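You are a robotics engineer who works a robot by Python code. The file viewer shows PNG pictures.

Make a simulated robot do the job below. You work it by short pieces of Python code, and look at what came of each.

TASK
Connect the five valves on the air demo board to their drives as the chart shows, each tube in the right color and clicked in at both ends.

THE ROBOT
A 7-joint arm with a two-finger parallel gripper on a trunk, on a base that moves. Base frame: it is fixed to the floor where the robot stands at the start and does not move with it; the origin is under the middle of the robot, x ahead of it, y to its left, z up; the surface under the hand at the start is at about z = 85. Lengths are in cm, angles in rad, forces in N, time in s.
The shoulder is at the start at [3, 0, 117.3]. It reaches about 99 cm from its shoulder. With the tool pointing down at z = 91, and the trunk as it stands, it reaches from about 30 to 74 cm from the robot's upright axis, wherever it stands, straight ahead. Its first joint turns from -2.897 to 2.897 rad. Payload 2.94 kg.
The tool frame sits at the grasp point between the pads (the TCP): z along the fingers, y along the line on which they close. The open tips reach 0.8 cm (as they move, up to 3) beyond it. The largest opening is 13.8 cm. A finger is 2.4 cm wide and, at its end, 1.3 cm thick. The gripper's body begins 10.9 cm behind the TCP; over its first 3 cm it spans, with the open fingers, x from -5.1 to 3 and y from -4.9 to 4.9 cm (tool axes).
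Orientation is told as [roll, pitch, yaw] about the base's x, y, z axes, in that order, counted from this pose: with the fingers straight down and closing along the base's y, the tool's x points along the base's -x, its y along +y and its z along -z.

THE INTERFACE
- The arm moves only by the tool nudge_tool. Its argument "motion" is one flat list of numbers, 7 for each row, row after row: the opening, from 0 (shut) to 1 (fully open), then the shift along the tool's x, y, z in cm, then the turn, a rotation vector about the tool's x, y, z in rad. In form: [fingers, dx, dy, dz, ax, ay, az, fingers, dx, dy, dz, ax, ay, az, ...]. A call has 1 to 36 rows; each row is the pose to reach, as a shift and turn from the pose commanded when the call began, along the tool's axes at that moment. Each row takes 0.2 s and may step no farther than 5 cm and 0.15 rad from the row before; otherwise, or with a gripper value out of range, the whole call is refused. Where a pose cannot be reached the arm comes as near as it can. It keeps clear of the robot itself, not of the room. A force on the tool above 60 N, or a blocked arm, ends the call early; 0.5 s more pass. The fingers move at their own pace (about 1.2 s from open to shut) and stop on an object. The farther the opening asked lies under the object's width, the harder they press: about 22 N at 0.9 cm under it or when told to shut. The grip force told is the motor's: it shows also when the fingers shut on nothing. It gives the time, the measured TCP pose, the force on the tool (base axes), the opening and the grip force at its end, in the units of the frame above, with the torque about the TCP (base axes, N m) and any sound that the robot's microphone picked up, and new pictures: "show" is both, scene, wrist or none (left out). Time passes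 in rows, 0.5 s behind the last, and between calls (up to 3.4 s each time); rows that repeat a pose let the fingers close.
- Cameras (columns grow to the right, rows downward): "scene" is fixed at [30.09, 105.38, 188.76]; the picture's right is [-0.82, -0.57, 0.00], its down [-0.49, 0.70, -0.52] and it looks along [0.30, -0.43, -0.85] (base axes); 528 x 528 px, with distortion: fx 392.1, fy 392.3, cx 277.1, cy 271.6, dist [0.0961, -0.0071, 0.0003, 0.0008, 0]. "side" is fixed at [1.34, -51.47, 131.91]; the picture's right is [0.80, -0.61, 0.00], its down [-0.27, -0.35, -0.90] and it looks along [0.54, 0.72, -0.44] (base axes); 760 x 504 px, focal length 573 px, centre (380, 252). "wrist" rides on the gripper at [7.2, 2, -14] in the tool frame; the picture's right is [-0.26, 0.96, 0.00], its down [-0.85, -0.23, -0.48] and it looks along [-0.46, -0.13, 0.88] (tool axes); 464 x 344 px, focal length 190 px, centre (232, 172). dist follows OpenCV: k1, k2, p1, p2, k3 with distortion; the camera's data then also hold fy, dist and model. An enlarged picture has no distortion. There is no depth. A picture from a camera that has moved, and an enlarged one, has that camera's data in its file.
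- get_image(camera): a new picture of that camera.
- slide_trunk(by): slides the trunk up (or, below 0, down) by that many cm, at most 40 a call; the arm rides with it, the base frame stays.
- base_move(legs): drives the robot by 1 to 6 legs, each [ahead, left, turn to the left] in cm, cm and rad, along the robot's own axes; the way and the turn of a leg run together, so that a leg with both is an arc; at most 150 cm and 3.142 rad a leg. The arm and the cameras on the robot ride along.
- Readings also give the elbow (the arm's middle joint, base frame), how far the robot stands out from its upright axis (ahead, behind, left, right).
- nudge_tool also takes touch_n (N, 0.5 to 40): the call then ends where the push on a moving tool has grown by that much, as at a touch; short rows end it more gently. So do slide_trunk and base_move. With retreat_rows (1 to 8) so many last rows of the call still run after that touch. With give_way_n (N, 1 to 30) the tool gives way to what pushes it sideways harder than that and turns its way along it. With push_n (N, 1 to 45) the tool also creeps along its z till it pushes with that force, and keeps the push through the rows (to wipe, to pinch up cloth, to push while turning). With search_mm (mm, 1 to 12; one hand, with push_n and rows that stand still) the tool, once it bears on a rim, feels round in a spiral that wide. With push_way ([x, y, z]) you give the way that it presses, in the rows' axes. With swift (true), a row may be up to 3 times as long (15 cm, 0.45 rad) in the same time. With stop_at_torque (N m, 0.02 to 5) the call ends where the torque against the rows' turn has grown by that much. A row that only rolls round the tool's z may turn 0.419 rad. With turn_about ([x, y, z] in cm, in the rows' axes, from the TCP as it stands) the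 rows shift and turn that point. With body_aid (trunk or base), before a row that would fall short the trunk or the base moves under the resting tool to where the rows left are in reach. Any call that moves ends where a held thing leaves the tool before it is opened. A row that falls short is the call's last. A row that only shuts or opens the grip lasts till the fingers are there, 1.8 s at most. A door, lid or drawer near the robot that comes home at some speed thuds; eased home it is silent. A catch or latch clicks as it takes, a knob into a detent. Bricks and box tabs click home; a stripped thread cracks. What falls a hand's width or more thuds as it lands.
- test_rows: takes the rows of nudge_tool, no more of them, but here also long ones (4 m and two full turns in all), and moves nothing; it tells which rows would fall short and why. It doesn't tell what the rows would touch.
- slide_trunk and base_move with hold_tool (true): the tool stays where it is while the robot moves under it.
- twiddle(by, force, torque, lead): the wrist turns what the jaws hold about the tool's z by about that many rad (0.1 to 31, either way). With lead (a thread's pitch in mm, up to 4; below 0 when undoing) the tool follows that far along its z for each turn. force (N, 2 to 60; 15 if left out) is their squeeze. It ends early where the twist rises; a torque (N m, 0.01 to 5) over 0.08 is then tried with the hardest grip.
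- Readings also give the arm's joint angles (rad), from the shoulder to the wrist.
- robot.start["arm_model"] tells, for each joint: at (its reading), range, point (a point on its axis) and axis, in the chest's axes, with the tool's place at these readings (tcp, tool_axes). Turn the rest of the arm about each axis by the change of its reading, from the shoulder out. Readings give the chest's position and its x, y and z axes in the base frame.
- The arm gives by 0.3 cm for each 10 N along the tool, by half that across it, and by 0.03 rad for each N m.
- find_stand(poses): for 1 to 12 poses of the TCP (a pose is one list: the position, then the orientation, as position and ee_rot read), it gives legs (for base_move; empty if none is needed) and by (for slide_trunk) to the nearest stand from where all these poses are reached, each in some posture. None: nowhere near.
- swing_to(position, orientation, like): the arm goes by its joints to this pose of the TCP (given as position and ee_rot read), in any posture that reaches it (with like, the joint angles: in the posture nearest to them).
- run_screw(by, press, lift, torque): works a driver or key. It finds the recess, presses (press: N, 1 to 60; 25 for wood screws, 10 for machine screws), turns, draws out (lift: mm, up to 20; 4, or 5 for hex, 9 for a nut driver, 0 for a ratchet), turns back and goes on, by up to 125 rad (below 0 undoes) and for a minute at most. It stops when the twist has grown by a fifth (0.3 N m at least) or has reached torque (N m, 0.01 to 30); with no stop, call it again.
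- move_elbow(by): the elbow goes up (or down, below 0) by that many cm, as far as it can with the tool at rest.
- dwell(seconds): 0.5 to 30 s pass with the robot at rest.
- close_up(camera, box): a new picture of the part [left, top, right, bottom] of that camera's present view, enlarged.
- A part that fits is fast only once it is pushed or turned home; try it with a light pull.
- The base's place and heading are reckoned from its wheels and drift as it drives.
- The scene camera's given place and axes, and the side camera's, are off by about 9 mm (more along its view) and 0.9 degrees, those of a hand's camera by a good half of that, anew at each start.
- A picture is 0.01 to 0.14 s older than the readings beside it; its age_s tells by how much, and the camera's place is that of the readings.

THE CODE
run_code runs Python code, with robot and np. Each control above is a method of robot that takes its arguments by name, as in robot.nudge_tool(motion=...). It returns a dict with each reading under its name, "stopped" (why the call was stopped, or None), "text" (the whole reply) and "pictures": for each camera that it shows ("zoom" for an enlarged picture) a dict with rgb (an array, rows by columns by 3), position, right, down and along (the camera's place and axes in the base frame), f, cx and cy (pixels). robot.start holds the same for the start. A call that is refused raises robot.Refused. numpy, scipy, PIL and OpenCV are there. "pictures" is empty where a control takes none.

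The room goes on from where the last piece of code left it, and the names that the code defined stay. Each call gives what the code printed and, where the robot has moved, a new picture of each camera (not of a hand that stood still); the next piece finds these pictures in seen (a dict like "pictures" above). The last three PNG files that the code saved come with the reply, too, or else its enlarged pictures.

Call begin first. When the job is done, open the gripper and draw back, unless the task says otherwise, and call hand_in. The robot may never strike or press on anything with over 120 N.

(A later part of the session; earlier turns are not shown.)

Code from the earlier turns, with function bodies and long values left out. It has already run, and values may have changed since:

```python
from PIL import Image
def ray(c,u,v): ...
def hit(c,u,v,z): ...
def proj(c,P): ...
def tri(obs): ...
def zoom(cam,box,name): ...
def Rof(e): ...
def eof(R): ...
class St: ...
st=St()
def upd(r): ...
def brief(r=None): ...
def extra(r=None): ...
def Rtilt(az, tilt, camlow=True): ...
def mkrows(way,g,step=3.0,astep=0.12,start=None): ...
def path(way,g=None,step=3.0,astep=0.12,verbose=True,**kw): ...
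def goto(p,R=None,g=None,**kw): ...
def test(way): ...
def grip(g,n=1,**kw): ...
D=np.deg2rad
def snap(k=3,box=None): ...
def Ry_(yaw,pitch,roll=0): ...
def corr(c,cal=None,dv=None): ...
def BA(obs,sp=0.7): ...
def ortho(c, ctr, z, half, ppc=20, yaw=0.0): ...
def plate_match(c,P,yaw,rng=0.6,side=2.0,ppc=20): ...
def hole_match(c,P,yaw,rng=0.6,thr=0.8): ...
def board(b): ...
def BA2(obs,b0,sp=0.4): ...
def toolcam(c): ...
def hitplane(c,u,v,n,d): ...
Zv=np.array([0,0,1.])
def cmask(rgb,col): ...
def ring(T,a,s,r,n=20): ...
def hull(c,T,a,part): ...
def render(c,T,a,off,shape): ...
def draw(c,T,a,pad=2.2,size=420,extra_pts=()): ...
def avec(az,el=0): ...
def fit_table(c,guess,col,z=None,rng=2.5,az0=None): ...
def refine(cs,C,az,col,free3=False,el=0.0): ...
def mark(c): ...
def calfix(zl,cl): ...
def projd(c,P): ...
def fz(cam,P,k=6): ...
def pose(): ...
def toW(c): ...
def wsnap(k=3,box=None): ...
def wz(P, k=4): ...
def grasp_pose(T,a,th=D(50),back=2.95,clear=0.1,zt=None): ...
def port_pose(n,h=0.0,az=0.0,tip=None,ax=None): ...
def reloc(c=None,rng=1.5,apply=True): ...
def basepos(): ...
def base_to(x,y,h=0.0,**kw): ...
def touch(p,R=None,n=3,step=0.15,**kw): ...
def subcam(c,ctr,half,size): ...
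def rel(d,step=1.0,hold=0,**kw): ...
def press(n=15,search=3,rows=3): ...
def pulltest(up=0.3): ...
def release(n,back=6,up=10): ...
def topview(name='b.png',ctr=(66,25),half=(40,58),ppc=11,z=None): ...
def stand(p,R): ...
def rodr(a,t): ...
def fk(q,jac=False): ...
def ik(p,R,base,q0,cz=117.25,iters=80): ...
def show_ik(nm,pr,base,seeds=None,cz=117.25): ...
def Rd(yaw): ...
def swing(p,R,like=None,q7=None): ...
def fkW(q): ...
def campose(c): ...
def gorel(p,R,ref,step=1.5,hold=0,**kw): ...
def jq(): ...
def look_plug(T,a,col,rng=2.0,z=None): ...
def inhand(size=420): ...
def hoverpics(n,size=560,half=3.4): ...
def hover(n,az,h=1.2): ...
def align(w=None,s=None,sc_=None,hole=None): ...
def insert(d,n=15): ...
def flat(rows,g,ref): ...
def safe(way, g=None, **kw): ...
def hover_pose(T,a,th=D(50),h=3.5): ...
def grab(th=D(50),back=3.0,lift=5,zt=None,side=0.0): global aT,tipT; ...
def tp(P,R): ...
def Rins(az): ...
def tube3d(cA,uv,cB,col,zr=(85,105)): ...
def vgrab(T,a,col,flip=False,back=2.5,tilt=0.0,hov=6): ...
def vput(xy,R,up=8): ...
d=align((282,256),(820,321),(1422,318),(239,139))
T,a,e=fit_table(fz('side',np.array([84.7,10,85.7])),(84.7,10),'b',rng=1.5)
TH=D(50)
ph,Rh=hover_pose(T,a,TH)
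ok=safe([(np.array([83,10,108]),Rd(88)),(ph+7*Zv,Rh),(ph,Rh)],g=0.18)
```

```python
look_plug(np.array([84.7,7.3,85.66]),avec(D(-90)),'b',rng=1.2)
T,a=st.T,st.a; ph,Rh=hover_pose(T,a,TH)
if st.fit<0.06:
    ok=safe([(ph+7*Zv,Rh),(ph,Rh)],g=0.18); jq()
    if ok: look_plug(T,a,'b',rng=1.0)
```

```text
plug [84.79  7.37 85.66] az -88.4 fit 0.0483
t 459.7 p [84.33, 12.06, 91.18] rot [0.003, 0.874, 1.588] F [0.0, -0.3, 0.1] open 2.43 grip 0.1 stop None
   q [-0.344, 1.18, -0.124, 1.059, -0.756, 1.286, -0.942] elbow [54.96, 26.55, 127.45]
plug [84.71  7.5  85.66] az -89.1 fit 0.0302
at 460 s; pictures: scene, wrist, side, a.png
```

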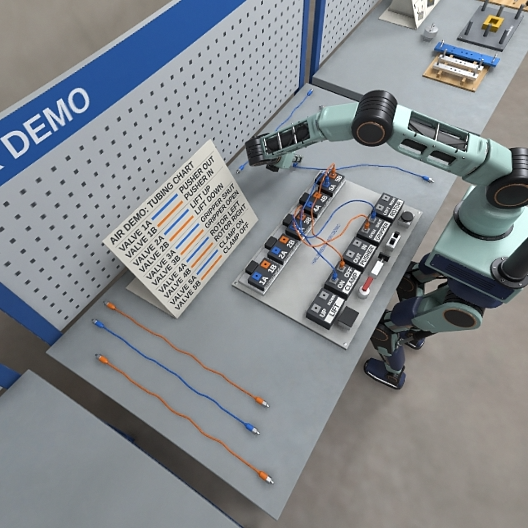

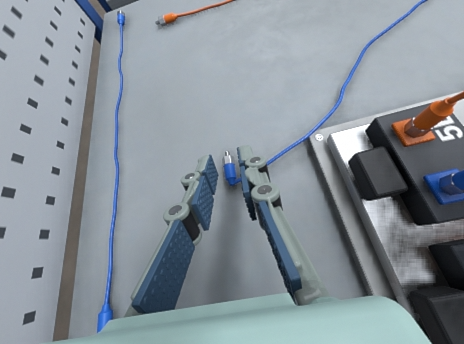

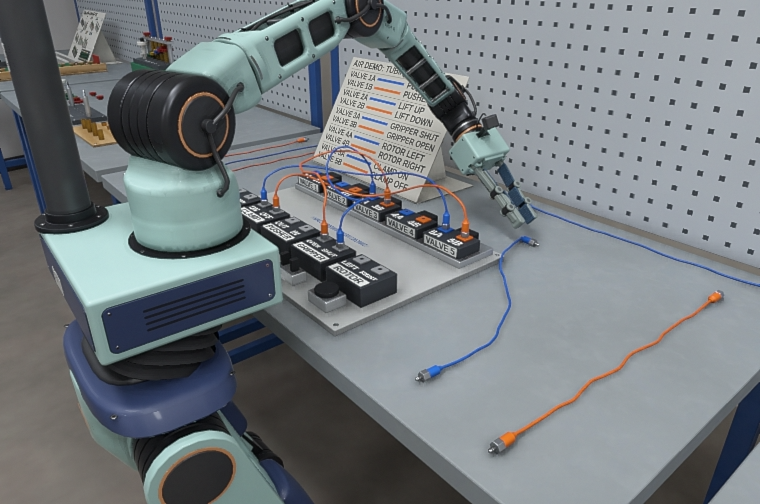

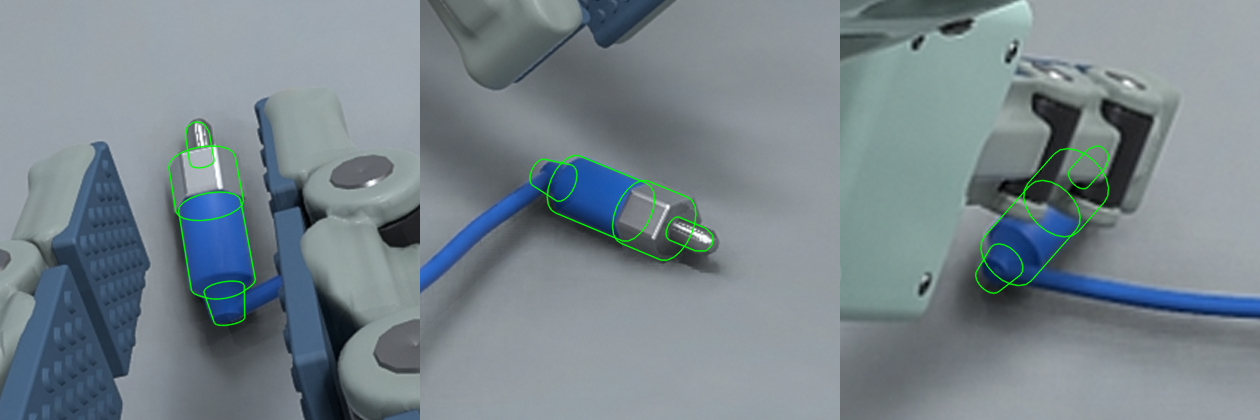

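```python
ok=grab(TH,back=2.95)
```

```text
second look [84.71  7.5  85.66] fit 0.0352 to go [ 0.   -0.07 -1.31]
touch corner z 85.33
opening 1.29 F [-0.32, 0.11, 0.26]
t 465.7 p [84.9, 10.89, 92.71] rot [0.001, 0.871, 1.582] F [-1.0, 0.0, 0.1] open 1.29 grip 21.6 stop None
at 466 s; pictures: scene, wrist, side, a.png
```

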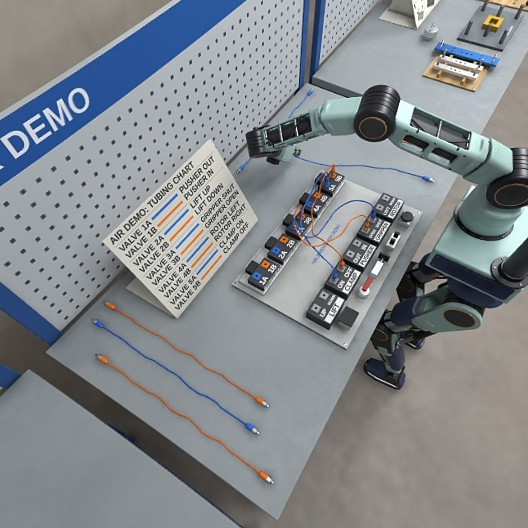

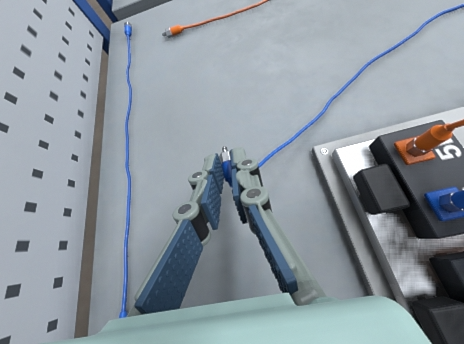

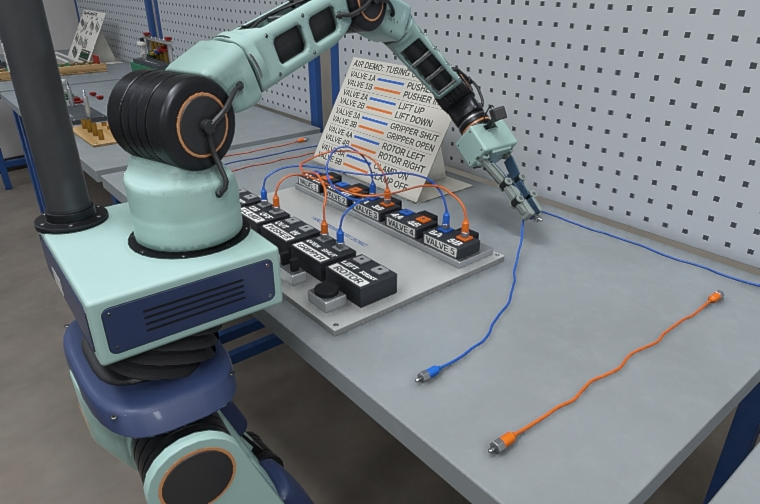

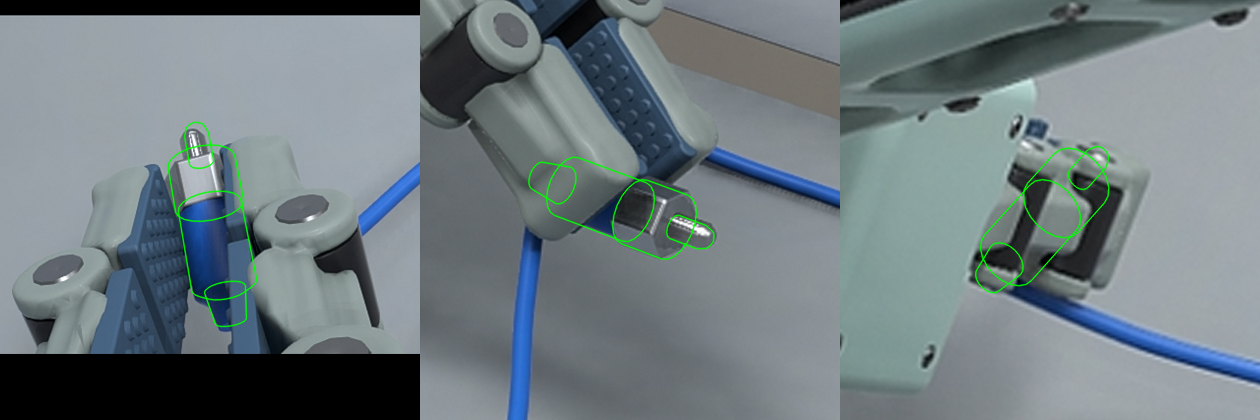

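```python
R=pose()[1]
ok=safe([tp([80,7,97],R),tp([70,10,109],Rd(110)),tp([67,22,110],Rtilt(D(135),D(20))),tp([72,27.5,101],Rins(148)),tp([71,27,95.5],Rins(148)),port_pose('4A',2.5,D(148))],step=2.5); jq()
if ok: hover('4A',D(148))
```

```text
t 474.1 p [70.19, 25.47, 96.94] rot [-0.004, -0.694, 2.573] F [0.3, -0.1, 1.0] open 1.29 grip 21.6 stop None
   q [0.194, 0.997, 0.375, 1.199, 0.103, 1.543, -2.496] elbow [54.08, 10.34, 133.66]
t 474.9 p [70.16, 25.62, 95.67] rot [-0.001, -0.696, 2.572] F [0.5, -0.2, 0.6] open 1.29 grip 21.8 stop None
   q [0.188, 1.018, 0.375, 1.201, 0.098, 1.524, -2.499] elbow [54.19, 10.32, 132.78]
marks tip [array([277., 247.]), array([834., 319.]), array([1401.,  311.])] cone [array([335., 562.]), array([841.,  -3.]), array([1430.,   73.])] hole [255. 141.] tip off [-0.07  0.01  1.26]
at 475 s; pictures: scene, wrist, side, a.png
```

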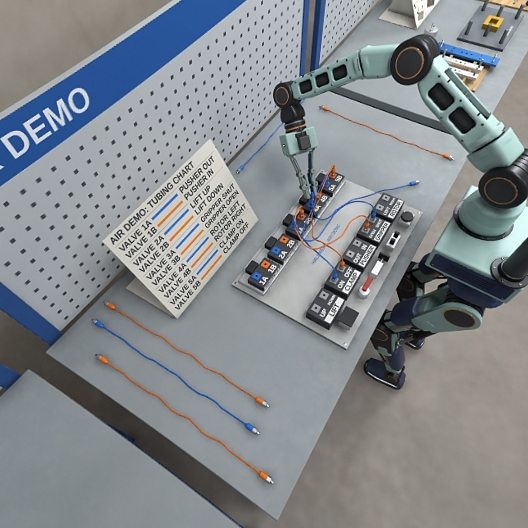

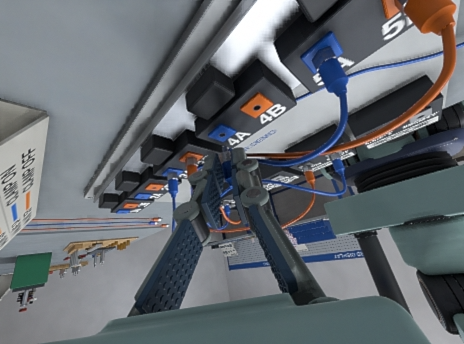

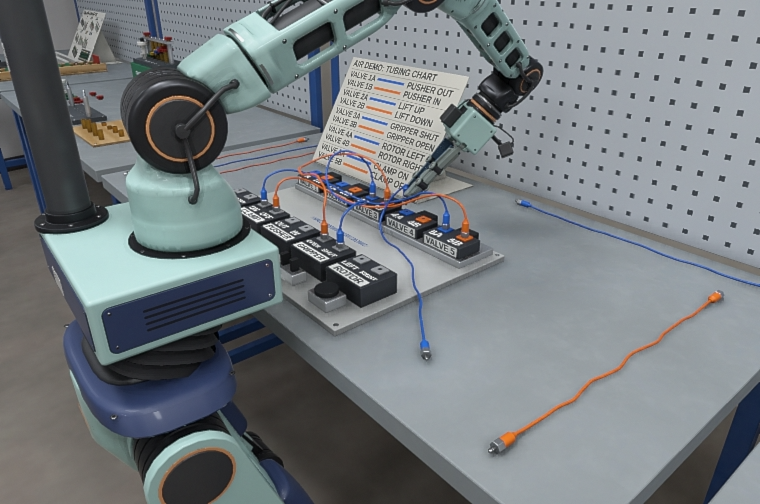

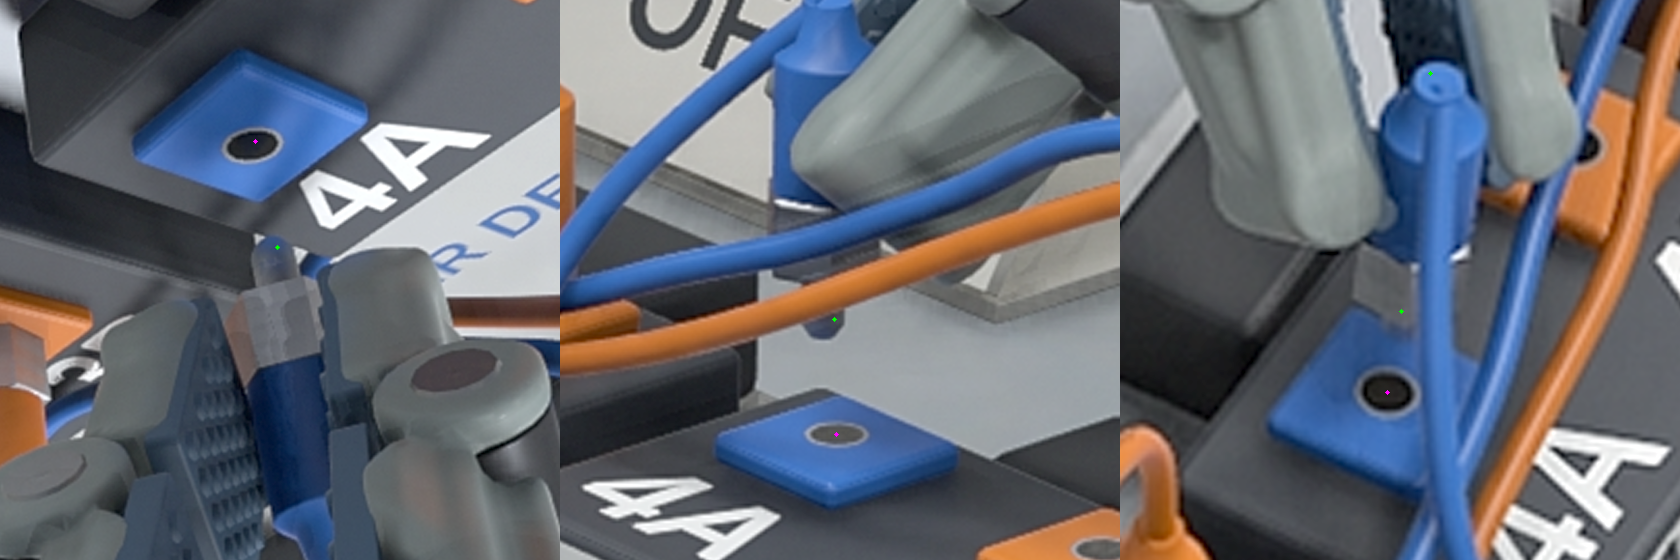

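```python
d=align((273,256),(824,319),None,(253,145))
if insert(d):
    release('4A',back=5,up=4); jq()
    safe([(np.array([76,15,112]),Rtilt(D(120),D(10))),(np.array([70,0,116]),Rd(50))])
    topview(ctr=(66,15),half=(38,45),ppc=14); Image.fromarray(fz('side',np.array([60,22,94.]),2.6)['rgb']).save('a.png')
```

```text
cam shift [-0.   -0.04 -0.03] tip centre - port [-0.14  0.12  1.5 ] vs prior [-0.07  0.14  0.02]
t 480.0 p [70.49, 25.54, 93.13] rot [-0.006, -0.767, 2.584] F [-0.2, 0.7, 0.6] open 1.29 grip 21.9 stop stopped in row 3: it sank and bears again, or is held from two sides; the commanded pose is now the measured one
   > mean force: [0.44, -0.24, 7.36]
   > joints allow a turn about the tool's z of: [5.934, -1.047]
   > the tool went since the first touch: [0.2, -0.06, -0.82]
   > heard: snap
   > stops so far: 1
   > stopped in row 3: it sank and bears again, or is held from two sides; the commanded pose is now the measured one
moved [ 0.33 -0.02 -1.58]
pull: start [-0.15, 0.6, -0.51] Fz [-0.3, -6.3] rise 0.01
   > mean force: [0.14, 0.18, -6.27]
   > joints allow a turn about the tool's z of: [5.934, -1.047]
   > stops so far: 1
t 486.1 p [73.37, 23.42, 101.43] rot [-0.004, -0.761, 2.585] F [0.2, 0.5, 0.8] open 2.35 grip 0.0 stop None
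   q [0.188, 1.1, 0.394, 0.885, 0.099, 1.817, -2.478] elbow [55.48, 10.25, 130.17]
t 490.8 p [70.0, -0.51, 116.16] rot [0.001, 0.004, 0.864] F [-0.7, 0.4, -0.4] open 2.35 grip 0.0 stop None
at 491 s; pictures: scene, wrist, side, b.png, a.png
```

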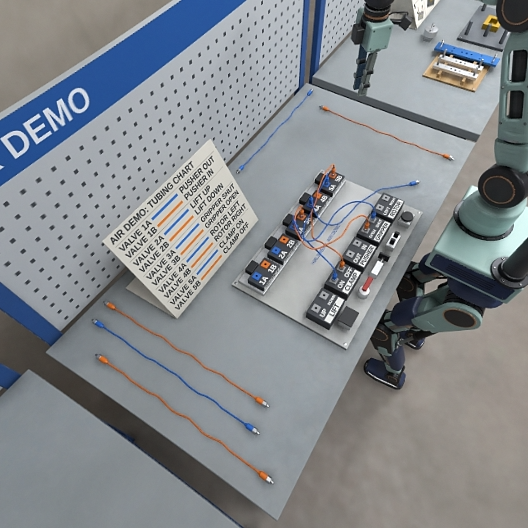

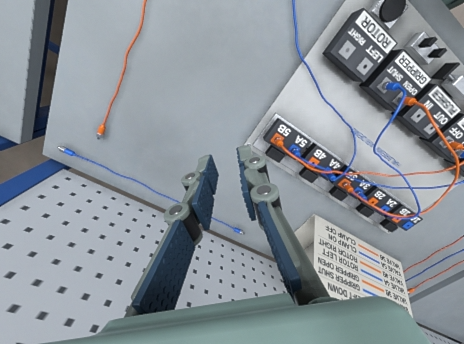

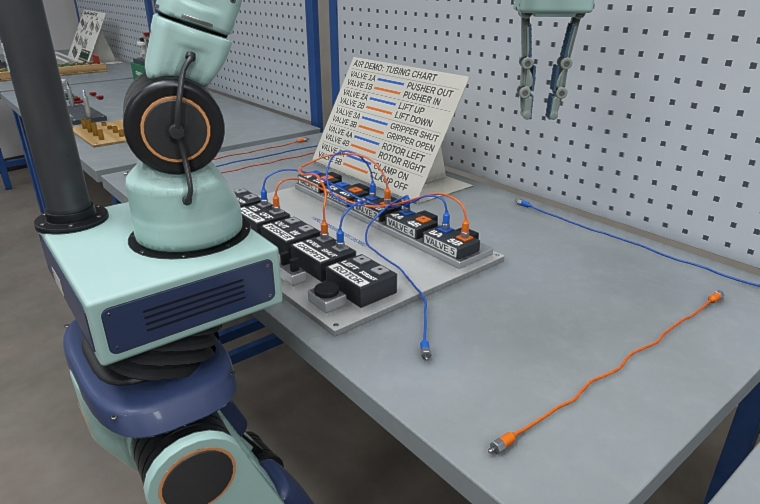

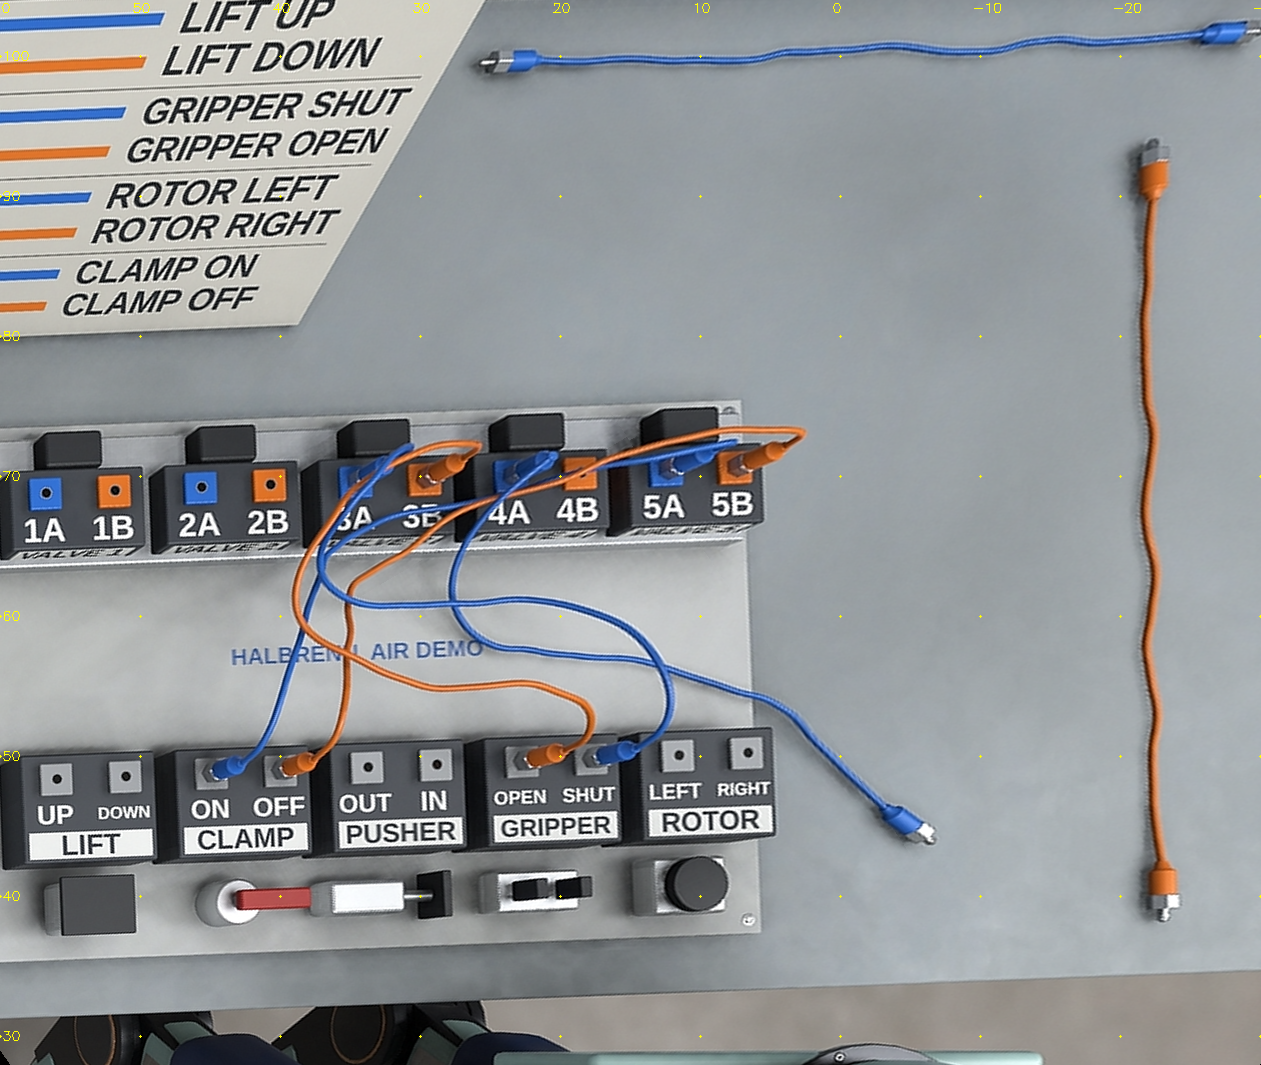

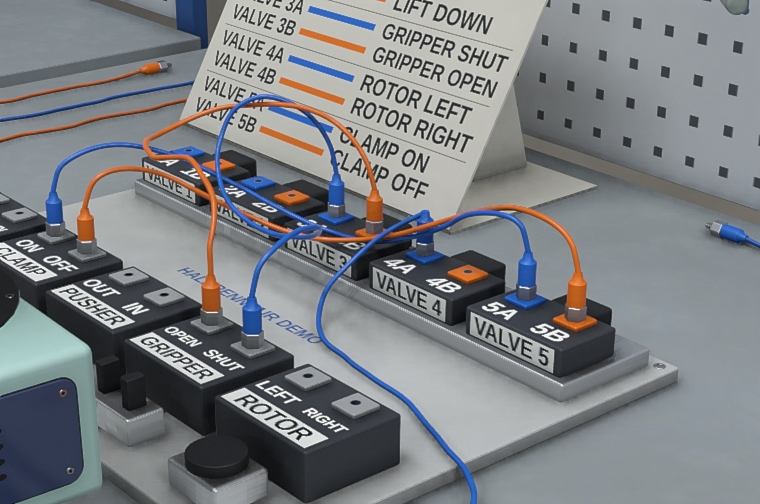

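```python
T,a,e=fit_table(fz('side',np.array([45.3,-4.6,85.7])),(45.3,-4.6),'b',rng=1.5,az0=D(-123)); print(T,a,e)
TH=D(47); aT=np.array([np.cos(TH),0,np.sin(TH)]); ph,Rh=hover_pose(T,a,TH)
show_ik('pick',(ph,Rh),basepos())
ok=safe([(np.array([55,-5,110]),Rtilt(D(-125),D(20),False)),(ph+9*Zv,Rh),(ph,Rh)],g=0.18); jq()
if ok:
    look_plug(T,a,'b')
    if st.fit<0.03: ok=grab(TH)
```

```text
[43.8  -6.49 85.66] [-0.59 -0.8   0.  ] 0.05376071905445296
pick (np.float64(18.98947505611741), np.float64(15.433338955750324), np.float64(0.0036164961022805264)) err 0.0 margin 0.33 [ 0.29  0.7   0.27  2.24 -0.97  1.09 -0.11] elbow [ 46.91   9.03 142.66]
t 495.1 p [46.34, -2.16, 91.06] rot [0.012, 0.823, 0.933] F [0.2, 0.7, 0.7] open 2.48 grip 0.1 stop None
   q [-0.068, 0.675, -0.122, 2.241, -0.75, 0.92, -0.3] elbow [47.31, 16.5, 142.29]
plug [43.87 -6.51 85.66] az -126.4 fit 0.0122
second look [43.87 -6.39 85.66] fit 0.0162 to go [-0.02  0.03 -1.27]
touch corner z 85.20
opening 1.26 F [0.01, 0.12, 0.26]
t 501.3 p [46.38, -3.35, 92.97] rot [-0.007, 0.811, 0.92] F [0.0, -0.2, -0.5] open 1.26 grip 22.0 stop None
at 501 s; pictures: scene, wrist, side, a.png
```

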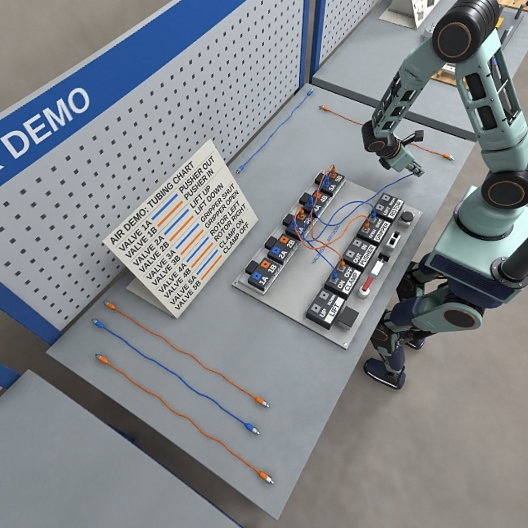

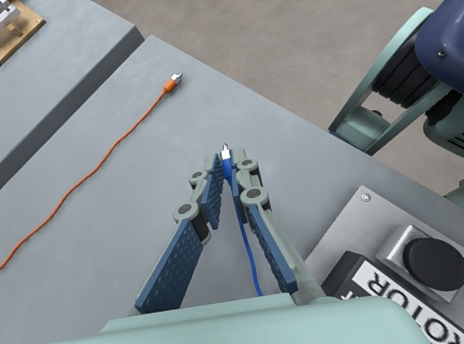

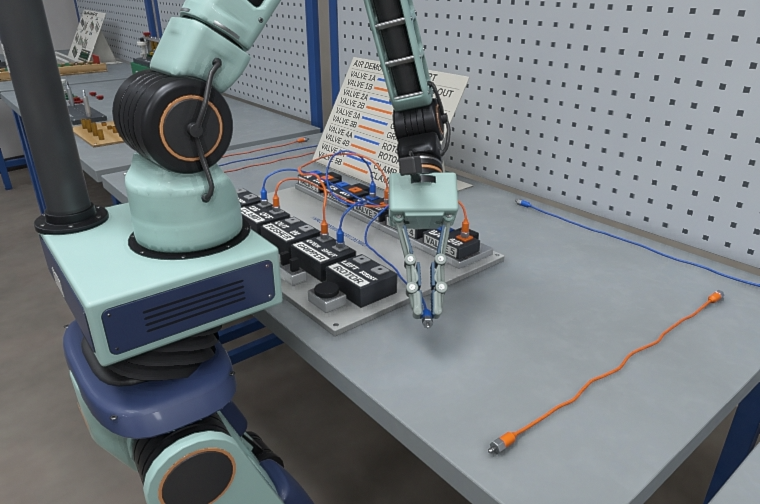

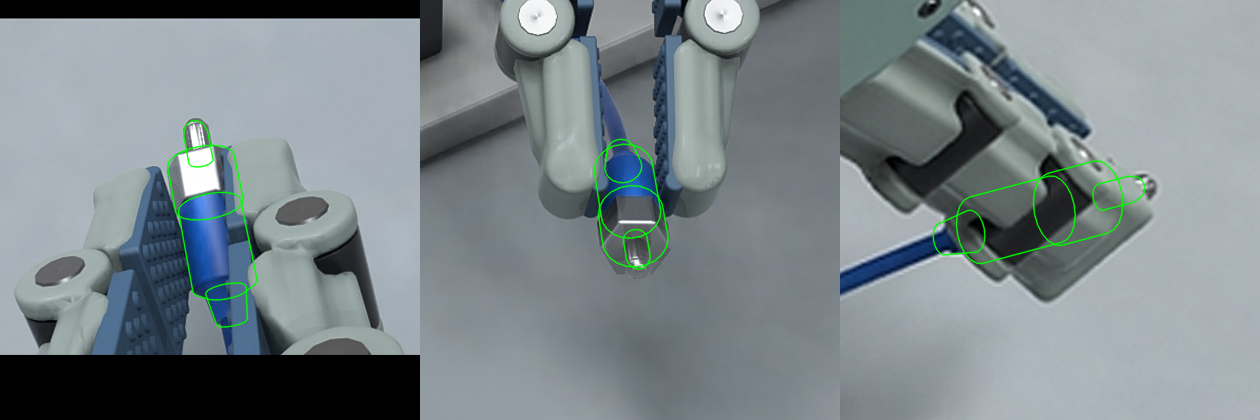

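```python
R=pose()[1]; R2=Rtilt(D(-110),D(25),False)
ok=safe([tp([49,-4,105],R),tp([58,6,120],R2),tp([62,14,128],R2)],step=2.5); jq()
Image.fromarray(fz('side',np.array([64,22,106.]),2.2)['rgb']).save('a.png'); Image.fromarray(fz('side',np.array([68,27,95.]),6)['rgb']).save('b.png')
```

```text
t 507.0 p [63.29, 16.24, 131.6] rot [0.003, 0.439, 1.215] F [-0.4, 0.9, -0.9] open 1.26 grip 22.2 stop None
   q [-0.199, 0.237, 0.077, 1.281, -0.384, 1.873, -1.011] elbow [33.61, 18.05, 150.93]
at 508 s; pictures: scene, wrist, side, a.png, b.png
```

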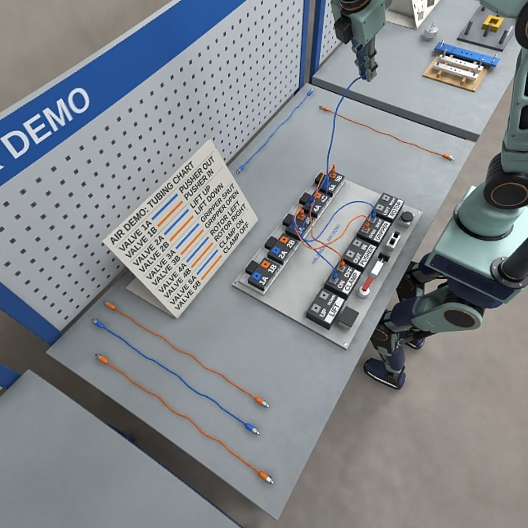

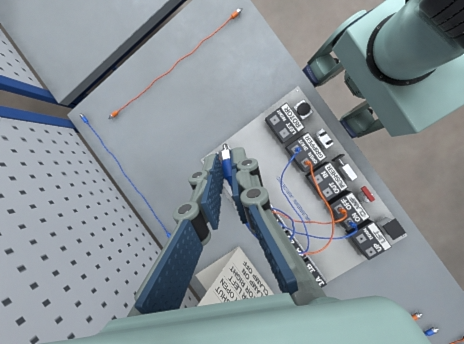

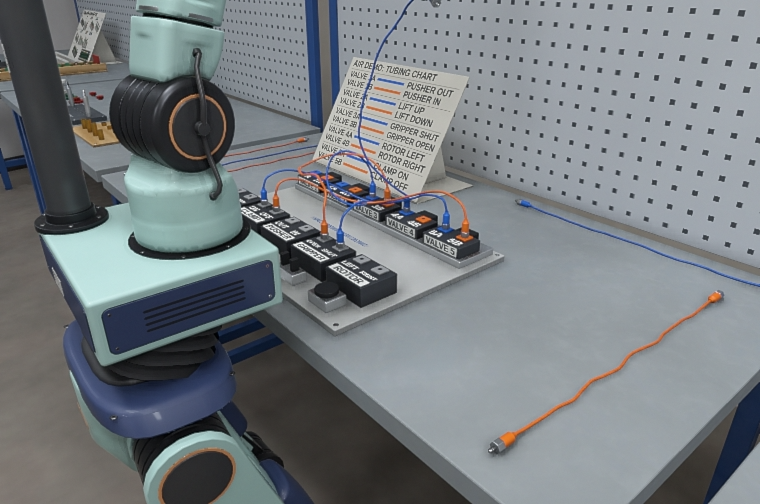

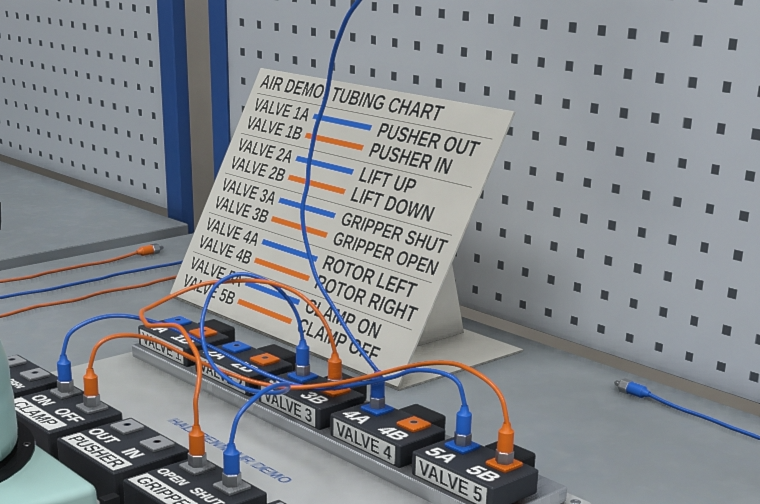

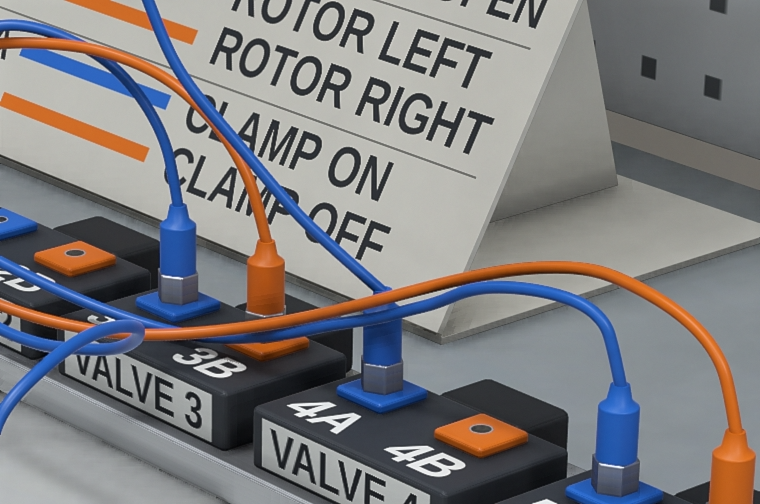

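```python
R2=Rtilt(D(-95),D(15),False)
p1,_=tp([73,10,130.5],R2); print(test([(p1,R2)]))
rows=mkrows([(p1,R2)],st.g,step=0.5); r=upd(robot.nudge_tool(motion=flat(rows,st.g,pose()),touch_n=2.5)); brief(); jq()
Image.fromarray(fz('side',np.array([68,22,106.]),2.2)['rgb']).save('a.png'); Image.fromarray(fz('side',np.array([68,27,95.]),6)['rgb']).save('b.png')
```

```text
every row is in reach
t 513.4 p [73.38, 11.69, 134.42] rot [-0.006, 0.267, 1.468] F [0.9, 0.1, 0.1] open 1.26 grip 21.7 stop None
   q [-0.03, 0.463, 0.082, 0.824, -0.314, 1.888, -1.463] elbow [41.71, 15.73, 147.51]
at 513 s; pictures: scene, wrist, side, a.png, b.png
```

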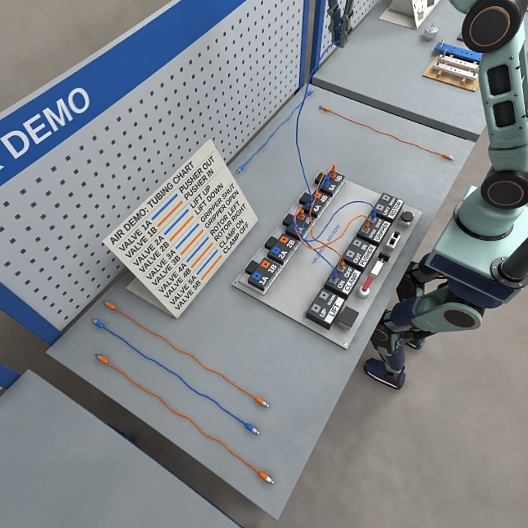

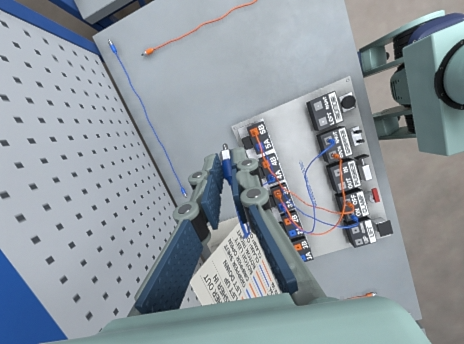

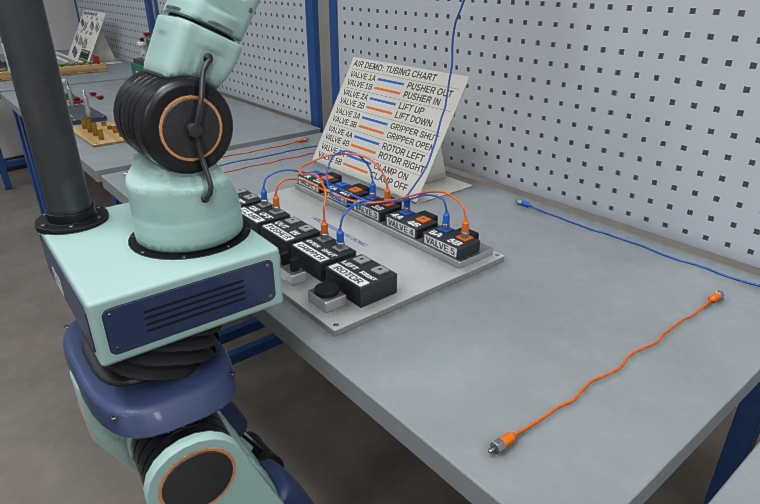

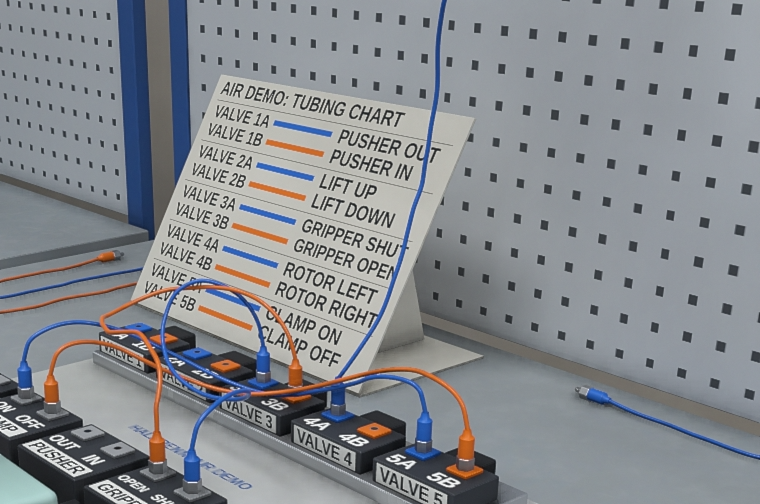

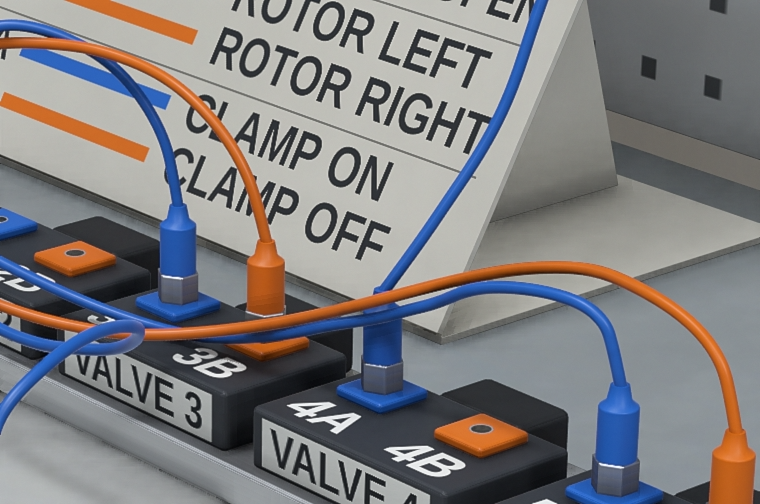

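```python
ok=safe([tp([62,20,124],Rd(60)),tp([52,14,110],Rd(20))],step=2.5); jq()
if ok:
    base_to(8,-15,0,hold_tool=True); c=reloc(); jq()
    ok=safe([tp([49,14,101],Rins(0)),port_pose('LEFT',4,0)],step=2.5); jq()
    if ok: hover('LEFT',0)
```

```text
PATH ENDS: err 9.79 0.378
t 517.4 p [58.54, 17.62, 121.89] rot [0.001, -0.005, 0.717] F [-0.7, 0.8, -0.8] open 1.26 grip 21.9 stop stopped in row 6: the arm was blocked (arm near the robot's body); the commanded pose is now the measured one
   > joints allow a turn about the tool's z of: [1.047, -2.269]
   > stops so far: 2
   > stopped in row 6: the arm was blocked (arm near the robot's body); the commanded pose is now the measured one
   q [-0.18, -0.058, -0.106, 1.833, -0.003, 1.367, -0.648] elbow [23.65, 15.39, 152.91]
at 518 s; pictures: scene, wrist, side
```

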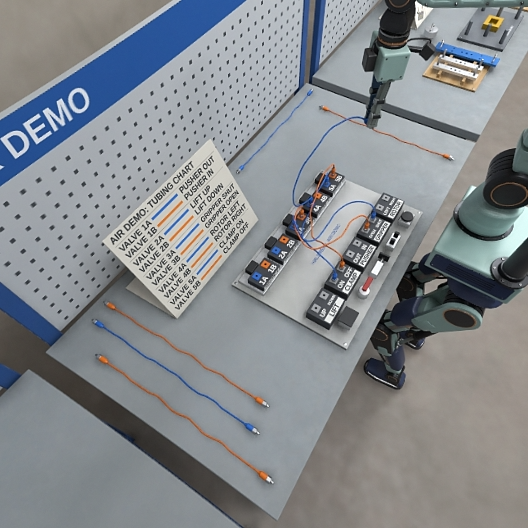

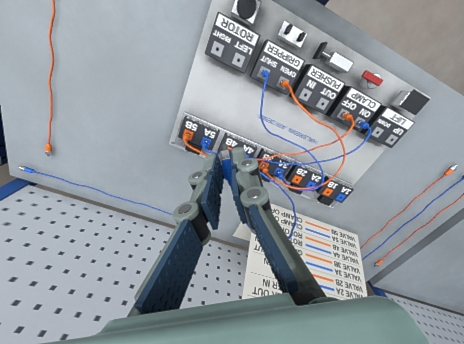

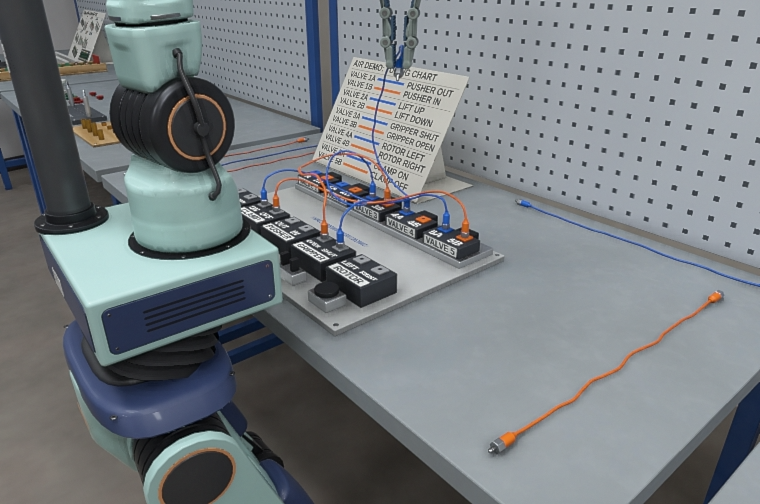

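```python
base_to(8,-15,0,hold_tool=True); jq(); c=reloc()
ok=safe([tp([53,13,108],Rd(20)),tp([49,14,101],Rins(0)),port_pose('LEFT',4,0)],step=2.5); jq()
if ok: hover('LEFT',0)
```

```text
base [  8.09 -14.74   0.01] None
   > stops so far: 2
   q [-0.55, 0.588, 0.115, 0.958, -0.061, 1.593, -0.079] elbow [30.48, -2.84, 144.78]
reloc 9 shift [-0.43 -0.13] yaw -0.0007 res 0.066
t 530.0 p [47.79, 15.35, 98.22] rot [0.002, -0.752, -0.011] F [-0.3, 0.3, -0.2] open 1.26 grip 21.9 stop None
   q [-1.185, 0.41, -0.159, 2.306, -1.56, 0.572, 2.487] elbow [18.57, 1.52, 148.4]
t 530.8 p [47.79, 15.57, 95.7] rot [-0.006, -0.756, -0.003] F [-1.1, -0.1, 0.0] open 1.26 grip 22.2 stop None
   q [-1.19, 0.49, -0.155, 2.297, -1.649, 0.578, 2.611] elbow [18.95, 3.69, 146.89]
marks tip [array([284., 256.]), array([838., 300.]), array([1387.,  302.])] cone [array([346., 577.]), array([832.,  -9.]), array([1472.,   60.])] hole [253. 137.] tip off [0.04 0.09 1.43]
at 531 s; pictures: scene, wrist, side, a.png
```

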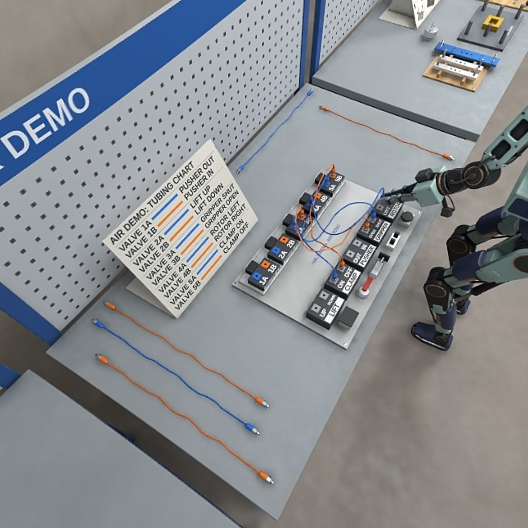

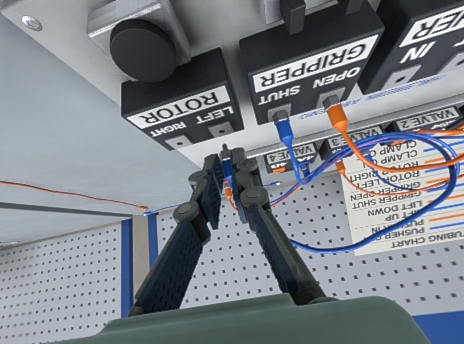

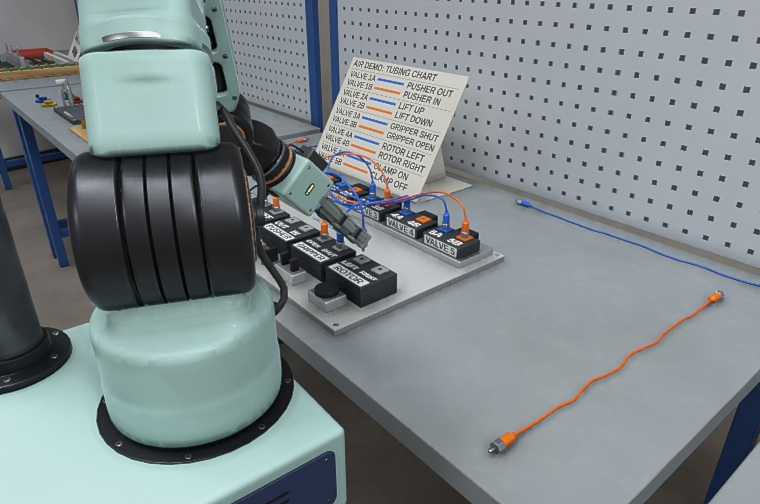

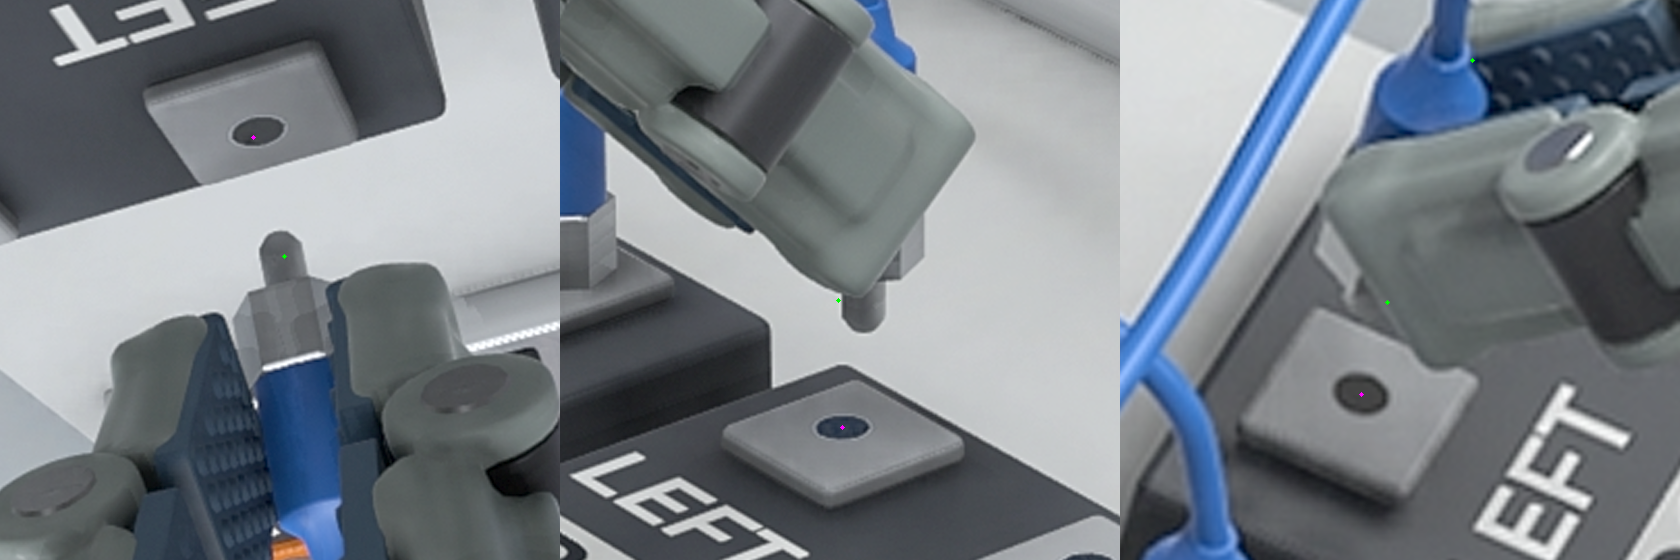

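```python
d=align((282,251),(863,312),None,(258,131))
if insert(d):
    release('LEFT',back=4,up=8); jq()
    safe([(np.array([50,2,110]),Rtilt(0,D(20))),(np.array([58,-18,110]),Rtilt(D(180),D(10),False))]); jq()
    topview(ctr=(66,15),half=(38,45),ppc=14); Image.fromarray(fz('side',np.array([60,22,94.]),2.6)['rgb']).save('a.png')
```

```text
cam shift [ 0.02 -0.08  0.05] tip centre - port [ 0.3  -0.04  1.52] vs prior [ 0.24 -0.06 -0.21]
t 535.7 p [47.4, 15.81, 93.38] rot [-0.008, -0.8, -0.018] F [-1.5, -2.5, 3.9] open 1.26 grip 22.1 stop stopped in row 3: it sank and bears again, or is held from two sides; the commanded pose is now the measured one
   > mean force: [-0.82, -0.69, 6.67]
   > joints allow a turn about the tool's z of: [0.175, -5.934]
   > the tool went since the first touch: [-0.11, 0.03, -0.77]
   > heard: snap
   > stops so far: 2
   > stopped in row 3: it sank and bears again, or is held from two sides; the commanded pose is now the measured one
moved [-0.06 -0.11 -1.38]
pull: start [-1.24, -1.99, 2.73] Fz [0.4, -3.1] rise 0.01
   > mean force: [-0.05, -0.3, -3.15]
   > joints allow a turn about the tool's z of: [0.175, -5.934]
   > stops so far: 2
t 541.5 p [44.6, 16.05, 104.38] rot [-0.007, -0.792, -0.016] F [0.1, 0.2, -0.6] open 2.37 grip 0.0 stop None
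   q [-1.246, 0.239, -0.098, 2.314, -1.311, 0.723, 2.265] elbow [15.42, -3.67, 150.6]
t 547.1 p [58.41, -18.34, 110.1] rot [0.003, 0.173, -0.016] F [0.4, -0.3, 0.1] open 2.37 grip 0.1 stop None
   q [0.885, 0.913, 1.417, 1.541, -0.808, 1.611, 0.576] elbow [31.82, -35.02, 138.48]
at 547 s; pictures: scene, wrist, side, b.png, a.png
```

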